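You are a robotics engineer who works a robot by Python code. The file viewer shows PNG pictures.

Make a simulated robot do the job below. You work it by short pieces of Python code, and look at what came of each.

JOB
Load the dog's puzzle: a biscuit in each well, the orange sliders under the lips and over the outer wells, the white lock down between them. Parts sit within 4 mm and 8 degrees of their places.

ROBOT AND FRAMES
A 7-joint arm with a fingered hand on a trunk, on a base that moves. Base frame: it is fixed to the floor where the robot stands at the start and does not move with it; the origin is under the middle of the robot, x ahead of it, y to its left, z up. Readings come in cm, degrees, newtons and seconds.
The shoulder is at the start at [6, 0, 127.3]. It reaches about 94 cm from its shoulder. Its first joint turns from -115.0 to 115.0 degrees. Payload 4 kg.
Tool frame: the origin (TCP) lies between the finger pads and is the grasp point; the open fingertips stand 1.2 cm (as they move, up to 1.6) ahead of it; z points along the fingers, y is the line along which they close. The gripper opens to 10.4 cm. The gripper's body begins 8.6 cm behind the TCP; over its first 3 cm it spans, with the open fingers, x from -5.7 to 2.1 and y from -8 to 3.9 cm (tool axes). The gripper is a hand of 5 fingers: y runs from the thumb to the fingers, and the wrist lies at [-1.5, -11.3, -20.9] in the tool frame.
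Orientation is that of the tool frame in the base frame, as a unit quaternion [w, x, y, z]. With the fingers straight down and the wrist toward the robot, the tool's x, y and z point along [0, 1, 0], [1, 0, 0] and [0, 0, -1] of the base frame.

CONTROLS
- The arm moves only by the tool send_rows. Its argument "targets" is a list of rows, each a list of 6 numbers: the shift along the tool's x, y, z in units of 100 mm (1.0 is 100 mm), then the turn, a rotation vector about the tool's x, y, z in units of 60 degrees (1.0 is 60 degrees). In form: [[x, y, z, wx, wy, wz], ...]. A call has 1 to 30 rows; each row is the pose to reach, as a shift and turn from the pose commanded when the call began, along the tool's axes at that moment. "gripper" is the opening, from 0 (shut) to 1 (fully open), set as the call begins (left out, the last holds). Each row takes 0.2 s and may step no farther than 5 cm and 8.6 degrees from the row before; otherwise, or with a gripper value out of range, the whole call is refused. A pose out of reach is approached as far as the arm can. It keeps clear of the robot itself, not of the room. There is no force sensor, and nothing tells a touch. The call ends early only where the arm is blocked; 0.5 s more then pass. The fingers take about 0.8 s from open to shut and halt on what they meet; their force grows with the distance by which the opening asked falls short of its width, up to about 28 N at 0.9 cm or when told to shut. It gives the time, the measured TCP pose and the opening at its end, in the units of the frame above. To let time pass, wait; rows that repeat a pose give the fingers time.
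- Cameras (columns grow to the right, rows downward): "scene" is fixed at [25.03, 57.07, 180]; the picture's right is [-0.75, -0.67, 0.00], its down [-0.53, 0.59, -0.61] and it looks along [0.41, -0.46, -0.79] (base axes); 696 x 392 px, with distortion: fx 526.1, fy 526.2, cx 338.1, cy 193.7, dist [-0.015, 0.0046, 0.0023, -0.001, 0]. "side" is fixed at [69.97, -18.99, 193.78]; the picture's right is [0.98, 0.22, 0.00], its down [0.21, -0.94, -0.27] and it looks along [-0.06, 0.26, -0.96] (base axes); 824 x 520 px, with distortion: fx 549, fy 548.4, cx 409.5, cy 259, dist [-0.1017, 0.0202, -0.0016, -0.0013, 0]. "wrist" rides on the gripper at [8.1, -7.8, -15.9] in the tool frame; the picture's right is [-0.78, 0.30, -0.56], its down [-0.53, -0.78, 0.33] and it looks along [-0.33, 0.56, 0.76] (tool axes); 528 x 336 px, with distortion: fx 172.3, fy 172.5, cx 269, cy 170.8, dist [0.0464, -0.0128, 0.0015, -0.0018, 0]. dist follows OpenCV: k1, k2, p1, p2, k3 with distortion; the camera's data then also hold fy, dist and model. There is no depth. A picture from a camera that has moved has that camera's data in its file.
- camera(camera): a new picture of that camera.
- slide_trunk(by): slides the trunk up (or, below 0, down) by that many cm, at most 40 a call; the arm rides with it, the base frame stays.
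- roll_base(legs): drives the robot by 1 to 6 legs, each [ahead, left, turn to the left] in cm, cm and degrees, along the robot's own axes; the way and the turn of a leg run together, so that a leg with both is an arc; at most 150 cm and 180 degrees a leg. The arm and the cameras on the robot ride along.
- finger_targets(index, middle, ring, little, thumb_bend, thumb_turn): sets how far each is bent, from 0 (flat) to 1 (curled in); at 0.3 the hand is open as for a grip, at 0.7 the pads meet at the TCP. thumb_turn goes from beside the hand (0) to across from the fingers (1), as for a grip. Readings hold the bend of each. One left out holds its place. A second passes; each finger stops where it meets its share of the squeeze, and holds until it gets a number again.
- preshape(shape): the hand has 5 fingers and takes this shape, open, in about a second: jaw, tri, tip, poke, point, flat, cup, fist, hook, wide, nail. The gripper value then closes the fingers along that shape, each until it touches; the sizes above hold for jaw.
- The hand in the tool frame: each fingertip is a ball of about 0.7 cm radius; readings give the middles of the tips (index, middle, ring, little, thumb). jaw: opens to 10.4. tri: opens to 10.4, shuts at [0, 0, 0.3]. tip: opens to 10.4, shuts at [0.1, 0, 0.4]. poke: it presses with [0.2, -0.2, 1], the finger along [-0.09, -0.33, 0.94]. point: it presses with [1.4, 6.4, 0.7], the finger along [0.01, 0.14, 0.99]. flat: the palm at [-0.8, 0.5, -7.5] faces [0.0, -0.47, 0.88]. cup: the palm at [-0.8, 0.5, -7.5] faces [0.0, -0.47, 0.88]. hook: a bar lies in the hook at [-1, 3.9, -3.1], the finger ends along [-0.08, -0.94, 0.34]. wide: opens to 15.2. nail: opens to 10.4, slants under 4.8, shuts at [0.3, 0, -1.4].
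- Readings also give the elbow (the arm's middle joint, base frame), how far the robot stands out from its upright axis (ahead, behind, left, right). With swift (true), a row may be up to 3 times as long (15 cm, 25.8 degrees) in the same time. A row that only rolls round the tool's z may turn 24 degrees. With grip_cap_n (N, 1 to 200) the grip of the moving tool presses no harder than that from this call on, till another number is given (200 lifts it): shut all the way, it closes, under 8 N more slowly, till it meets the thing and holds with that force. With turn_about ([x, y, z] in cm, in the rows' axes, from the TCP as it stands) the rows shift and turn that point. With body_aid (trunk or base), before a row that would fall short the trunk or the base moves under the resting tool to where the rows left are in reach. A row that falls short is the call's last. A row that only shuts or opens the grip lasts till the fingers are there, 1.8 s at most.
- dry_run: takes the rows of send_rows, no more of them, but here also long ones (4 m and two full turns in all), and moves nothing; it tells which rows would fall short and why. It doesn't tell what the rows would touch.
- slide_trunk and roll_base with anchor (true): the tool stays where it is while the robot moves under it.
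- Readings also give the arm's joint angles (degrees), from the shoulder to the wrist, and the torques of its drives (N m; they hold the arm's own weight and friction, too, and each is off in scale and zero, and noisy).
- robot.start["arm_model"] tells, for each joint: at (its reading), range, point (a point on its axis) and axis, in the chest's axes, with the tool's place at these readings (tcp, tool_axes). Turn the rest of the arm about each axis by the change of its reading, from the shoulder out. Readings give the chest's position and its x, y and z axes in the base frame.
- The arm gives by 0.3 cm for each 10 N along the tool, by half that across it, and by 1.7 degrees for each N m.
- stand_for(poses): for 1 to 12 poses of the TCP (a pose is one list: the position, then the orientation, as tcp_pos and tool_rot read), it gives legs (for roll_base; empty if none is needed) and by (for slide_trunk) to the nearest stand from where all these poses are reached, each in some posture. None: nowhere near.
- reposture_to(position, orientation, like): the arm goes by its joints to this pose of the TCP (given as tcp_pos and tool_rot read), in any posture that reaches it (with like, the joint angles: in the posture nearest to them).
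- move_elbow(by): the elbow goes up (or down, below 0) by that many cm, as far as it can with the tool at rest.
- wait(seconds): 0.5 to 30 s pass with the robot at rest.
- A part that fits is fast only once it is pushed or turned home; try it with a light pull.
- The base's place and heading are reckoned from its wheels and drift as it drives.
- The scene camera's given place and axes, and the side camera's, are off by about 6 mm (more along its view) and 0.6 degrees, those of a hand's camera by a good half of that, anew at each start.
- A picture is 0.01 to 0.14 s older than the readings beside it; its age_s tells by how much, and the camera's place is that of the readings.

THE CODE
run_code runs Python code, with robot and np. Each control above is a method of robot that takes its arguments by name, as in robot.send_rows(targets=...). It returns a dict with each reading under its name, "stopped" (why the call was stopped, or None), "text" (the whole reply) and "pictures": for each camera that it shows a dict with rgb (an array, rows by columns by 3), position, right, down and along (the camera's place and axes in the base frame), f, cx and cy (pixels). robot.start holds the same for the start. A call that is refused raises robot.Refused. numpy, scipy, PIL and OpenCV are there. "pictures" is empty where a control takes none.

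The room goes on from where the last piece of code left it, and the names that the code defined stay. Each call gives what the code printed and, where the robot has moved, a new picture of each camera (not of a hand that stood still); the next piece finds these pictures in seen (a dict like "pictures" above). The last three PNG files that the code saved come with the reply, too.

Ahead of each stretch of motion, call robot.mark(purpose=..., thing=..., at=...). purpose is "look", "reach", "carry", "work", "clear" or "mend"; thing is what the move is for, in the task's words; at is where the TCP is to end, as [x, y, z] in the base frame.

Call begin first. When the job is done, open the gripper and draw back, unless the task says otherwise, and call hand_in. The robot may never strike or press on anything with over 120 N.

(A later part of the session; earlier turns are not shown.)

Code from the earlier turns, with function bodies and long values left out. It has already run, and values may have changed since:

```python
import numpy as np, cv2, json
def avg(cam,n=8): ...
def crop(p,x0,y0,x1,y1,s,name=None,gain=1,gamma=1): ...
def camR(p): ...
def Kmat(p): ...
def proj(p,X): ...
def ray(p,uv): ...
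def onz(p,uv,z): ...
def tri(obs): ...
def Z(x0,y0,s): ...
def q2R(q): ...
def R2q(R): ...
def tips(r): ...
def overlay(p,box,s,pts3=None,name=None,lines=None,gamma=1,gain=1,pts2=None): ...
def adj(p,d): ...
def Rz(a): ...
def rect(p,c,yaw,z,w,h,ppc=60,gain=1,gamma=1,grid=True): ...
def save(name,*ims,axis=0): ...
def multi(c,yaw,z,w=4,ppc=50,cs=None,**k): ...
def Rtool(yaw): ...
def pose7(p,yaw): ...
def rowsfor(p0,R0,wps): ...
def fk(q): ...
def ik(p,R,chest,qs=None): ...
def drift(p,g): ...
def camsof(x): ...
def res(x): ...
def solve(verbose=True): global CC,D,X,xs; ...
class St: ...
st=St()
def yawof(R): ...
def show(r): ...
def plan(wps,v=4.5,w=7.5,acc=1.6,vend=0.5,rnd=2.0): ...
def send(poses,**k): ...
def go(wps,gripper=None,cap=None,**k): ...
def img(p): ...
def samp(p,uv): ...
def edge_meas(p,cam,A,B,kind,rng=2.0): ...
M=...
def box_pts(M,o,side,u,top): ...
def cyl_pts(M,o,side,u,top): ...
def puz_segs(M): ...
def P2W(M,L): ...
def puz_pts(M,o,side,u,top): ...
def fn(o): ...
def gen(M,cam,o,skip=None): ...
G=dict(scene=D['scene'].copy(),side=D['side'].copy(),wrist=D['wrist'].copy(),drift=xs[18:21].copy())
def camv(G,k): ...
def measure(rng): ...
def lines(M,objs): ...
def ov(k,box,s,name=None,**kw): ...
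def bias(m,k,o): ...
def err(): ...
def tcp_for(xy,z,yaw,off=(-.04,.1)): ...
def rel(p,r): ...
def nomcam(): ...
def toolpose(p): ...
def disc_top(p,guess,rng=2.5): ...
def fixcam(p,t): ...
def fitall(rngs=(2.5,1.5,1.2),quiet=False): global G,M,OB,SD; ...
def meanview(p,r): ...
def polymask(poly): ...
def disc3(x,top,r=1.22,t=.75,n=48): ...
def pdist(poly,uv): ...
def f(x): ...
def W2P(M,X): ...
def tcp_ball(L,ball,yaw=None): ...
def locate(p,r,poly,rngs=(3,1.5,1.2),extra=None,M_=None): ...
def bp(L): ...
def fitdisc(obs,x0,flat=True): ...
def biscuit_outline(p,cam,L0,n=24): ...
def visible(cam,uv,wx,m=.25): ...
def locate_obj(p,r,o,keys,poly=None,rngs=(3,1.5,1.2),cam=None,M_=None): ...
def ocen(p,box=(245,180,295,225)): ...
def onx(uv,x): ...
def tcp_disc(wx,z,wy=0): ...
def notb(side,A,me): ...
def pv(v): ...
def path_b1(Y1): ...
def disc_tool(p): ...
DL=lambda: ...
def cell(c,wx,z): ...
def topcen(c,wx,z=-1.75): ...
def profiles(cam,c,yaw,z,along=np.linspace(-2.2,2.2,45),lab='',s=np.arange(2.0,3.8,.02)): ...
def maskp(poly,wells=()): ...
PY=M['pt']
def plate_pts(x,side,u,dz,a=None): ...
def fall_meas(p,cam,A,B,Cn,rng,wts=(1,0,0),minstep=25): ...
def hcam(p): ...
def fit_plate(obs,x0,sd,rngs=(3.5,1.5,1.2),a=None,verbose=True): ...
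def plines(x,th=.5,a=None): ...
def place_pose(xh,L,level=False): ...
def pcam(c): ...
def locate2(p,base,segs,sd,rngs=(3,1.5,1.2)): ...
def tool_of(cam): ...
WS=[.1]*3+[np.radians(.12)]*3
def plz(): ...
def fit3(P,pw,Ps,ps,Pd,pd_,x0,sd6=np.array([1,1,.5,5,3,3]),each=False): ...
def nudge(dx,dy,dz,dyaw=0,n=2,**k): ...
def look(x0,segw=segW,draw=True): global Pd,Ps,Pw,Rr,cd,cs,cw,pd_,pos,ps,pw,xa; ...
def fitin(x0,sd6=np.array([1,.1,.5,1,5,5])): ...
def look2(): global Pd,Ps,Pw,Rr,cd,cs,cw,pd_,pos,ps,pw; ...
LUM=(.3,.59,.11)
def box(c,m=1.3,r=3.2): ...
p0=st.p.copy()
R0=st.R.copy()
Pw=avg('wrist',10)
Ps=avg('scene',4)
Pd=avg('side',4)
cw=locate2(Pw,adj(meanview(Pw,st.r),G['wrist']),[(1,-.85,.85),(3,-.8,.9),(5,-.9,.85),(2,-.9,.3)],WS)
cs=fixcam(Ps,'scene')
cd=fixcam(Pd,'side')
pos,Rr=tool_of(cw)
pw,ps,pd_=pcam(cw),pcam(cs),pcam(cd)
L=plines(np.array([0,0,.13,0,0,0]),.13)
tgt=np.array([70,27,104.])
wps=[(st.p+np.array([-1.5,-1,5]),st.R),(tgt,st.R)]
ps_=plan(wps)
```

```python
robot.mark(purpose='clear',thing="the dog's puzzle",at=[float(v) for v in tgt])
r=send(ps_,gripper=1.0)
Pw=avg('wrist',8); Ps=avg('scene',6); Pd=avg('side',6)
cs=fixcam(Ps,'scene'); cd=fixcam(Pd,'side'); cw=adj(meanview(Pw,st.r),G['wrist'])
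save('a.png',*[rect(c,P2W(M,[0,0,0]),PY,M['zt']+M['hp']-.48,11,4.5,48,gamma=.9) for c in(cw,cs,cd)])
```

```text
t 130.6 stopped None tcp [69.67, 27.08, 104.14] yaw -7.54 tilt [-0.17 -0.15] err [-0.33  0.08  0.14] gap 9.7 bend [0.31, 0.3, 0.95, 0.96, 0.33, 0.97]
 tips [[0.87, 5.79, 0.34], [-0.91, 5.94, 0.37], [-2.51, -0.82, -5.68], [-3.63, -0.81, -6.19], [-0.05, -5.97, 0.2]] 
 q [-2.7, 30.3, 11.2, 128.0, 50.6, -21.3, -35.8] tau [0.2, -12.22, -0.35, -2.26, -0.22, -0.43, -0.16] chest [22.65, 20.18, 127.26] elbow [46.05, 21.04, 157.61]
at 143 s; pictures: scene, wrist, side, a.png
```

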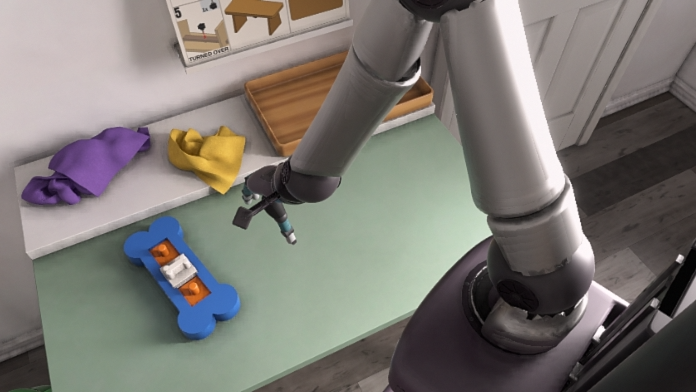

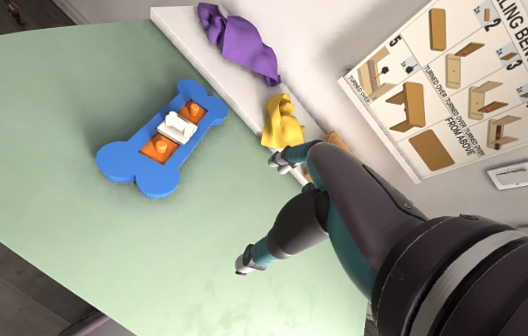

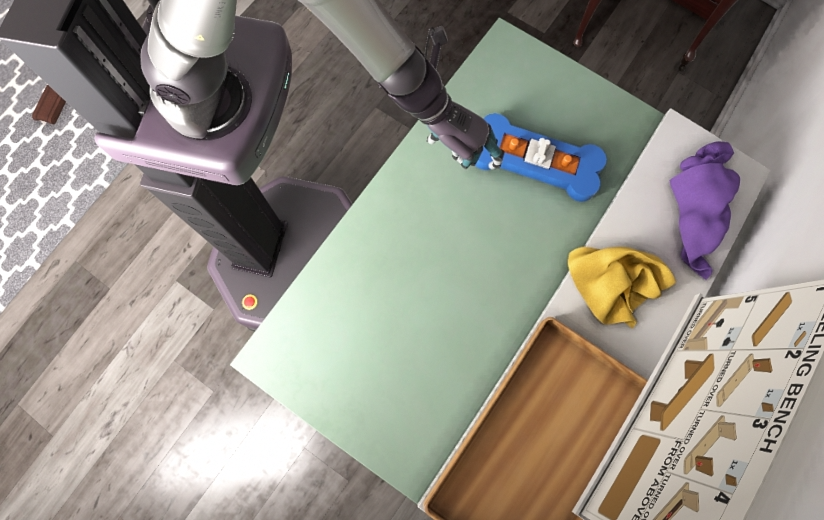

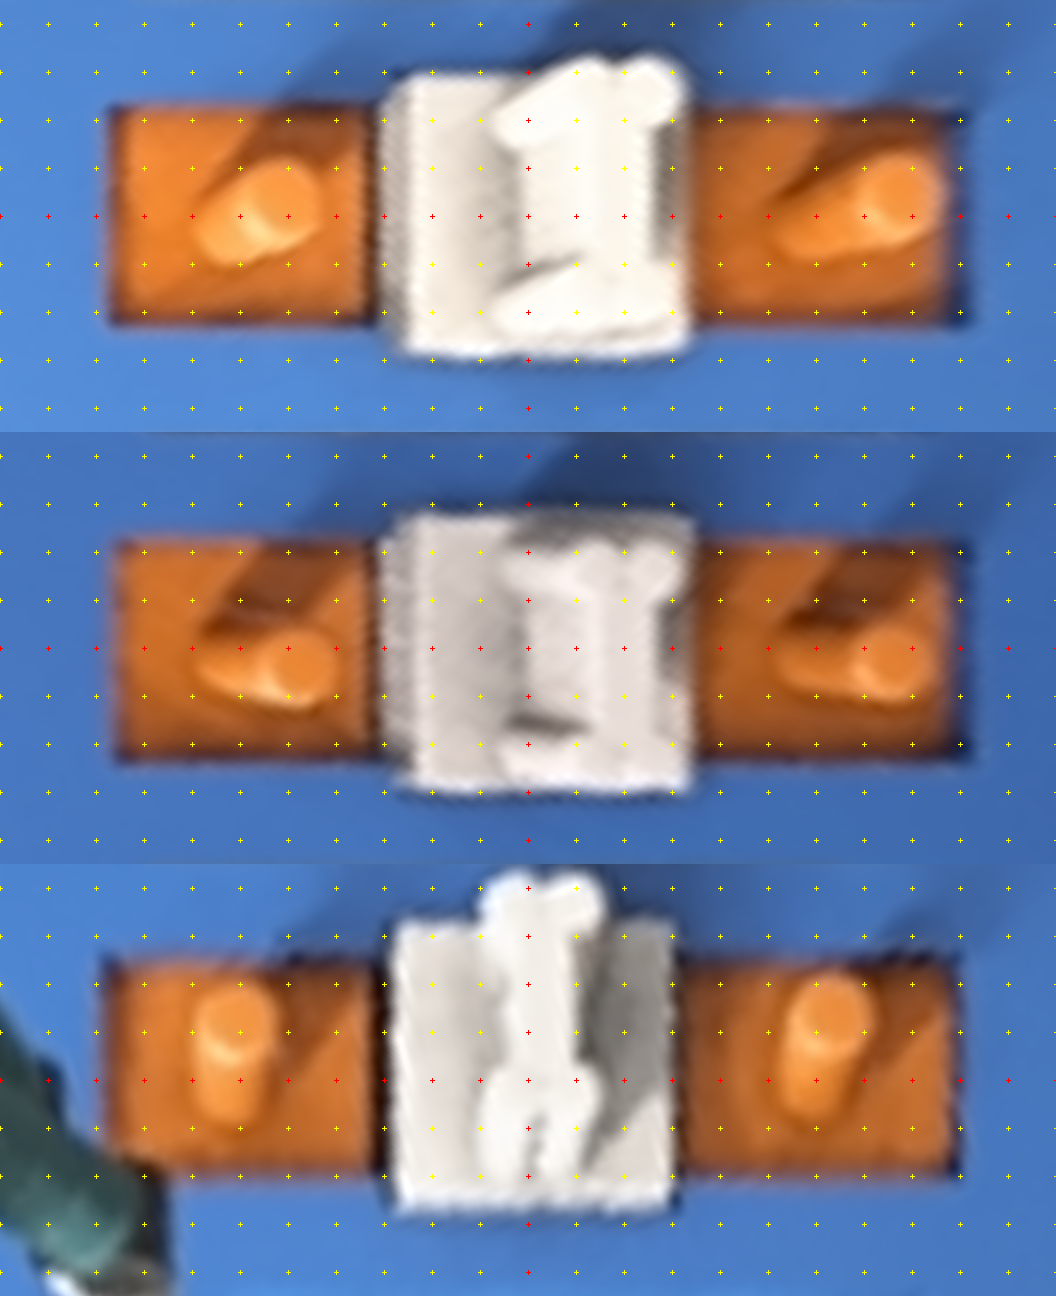

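Request:
hand_in()

```text
Handed in.
```

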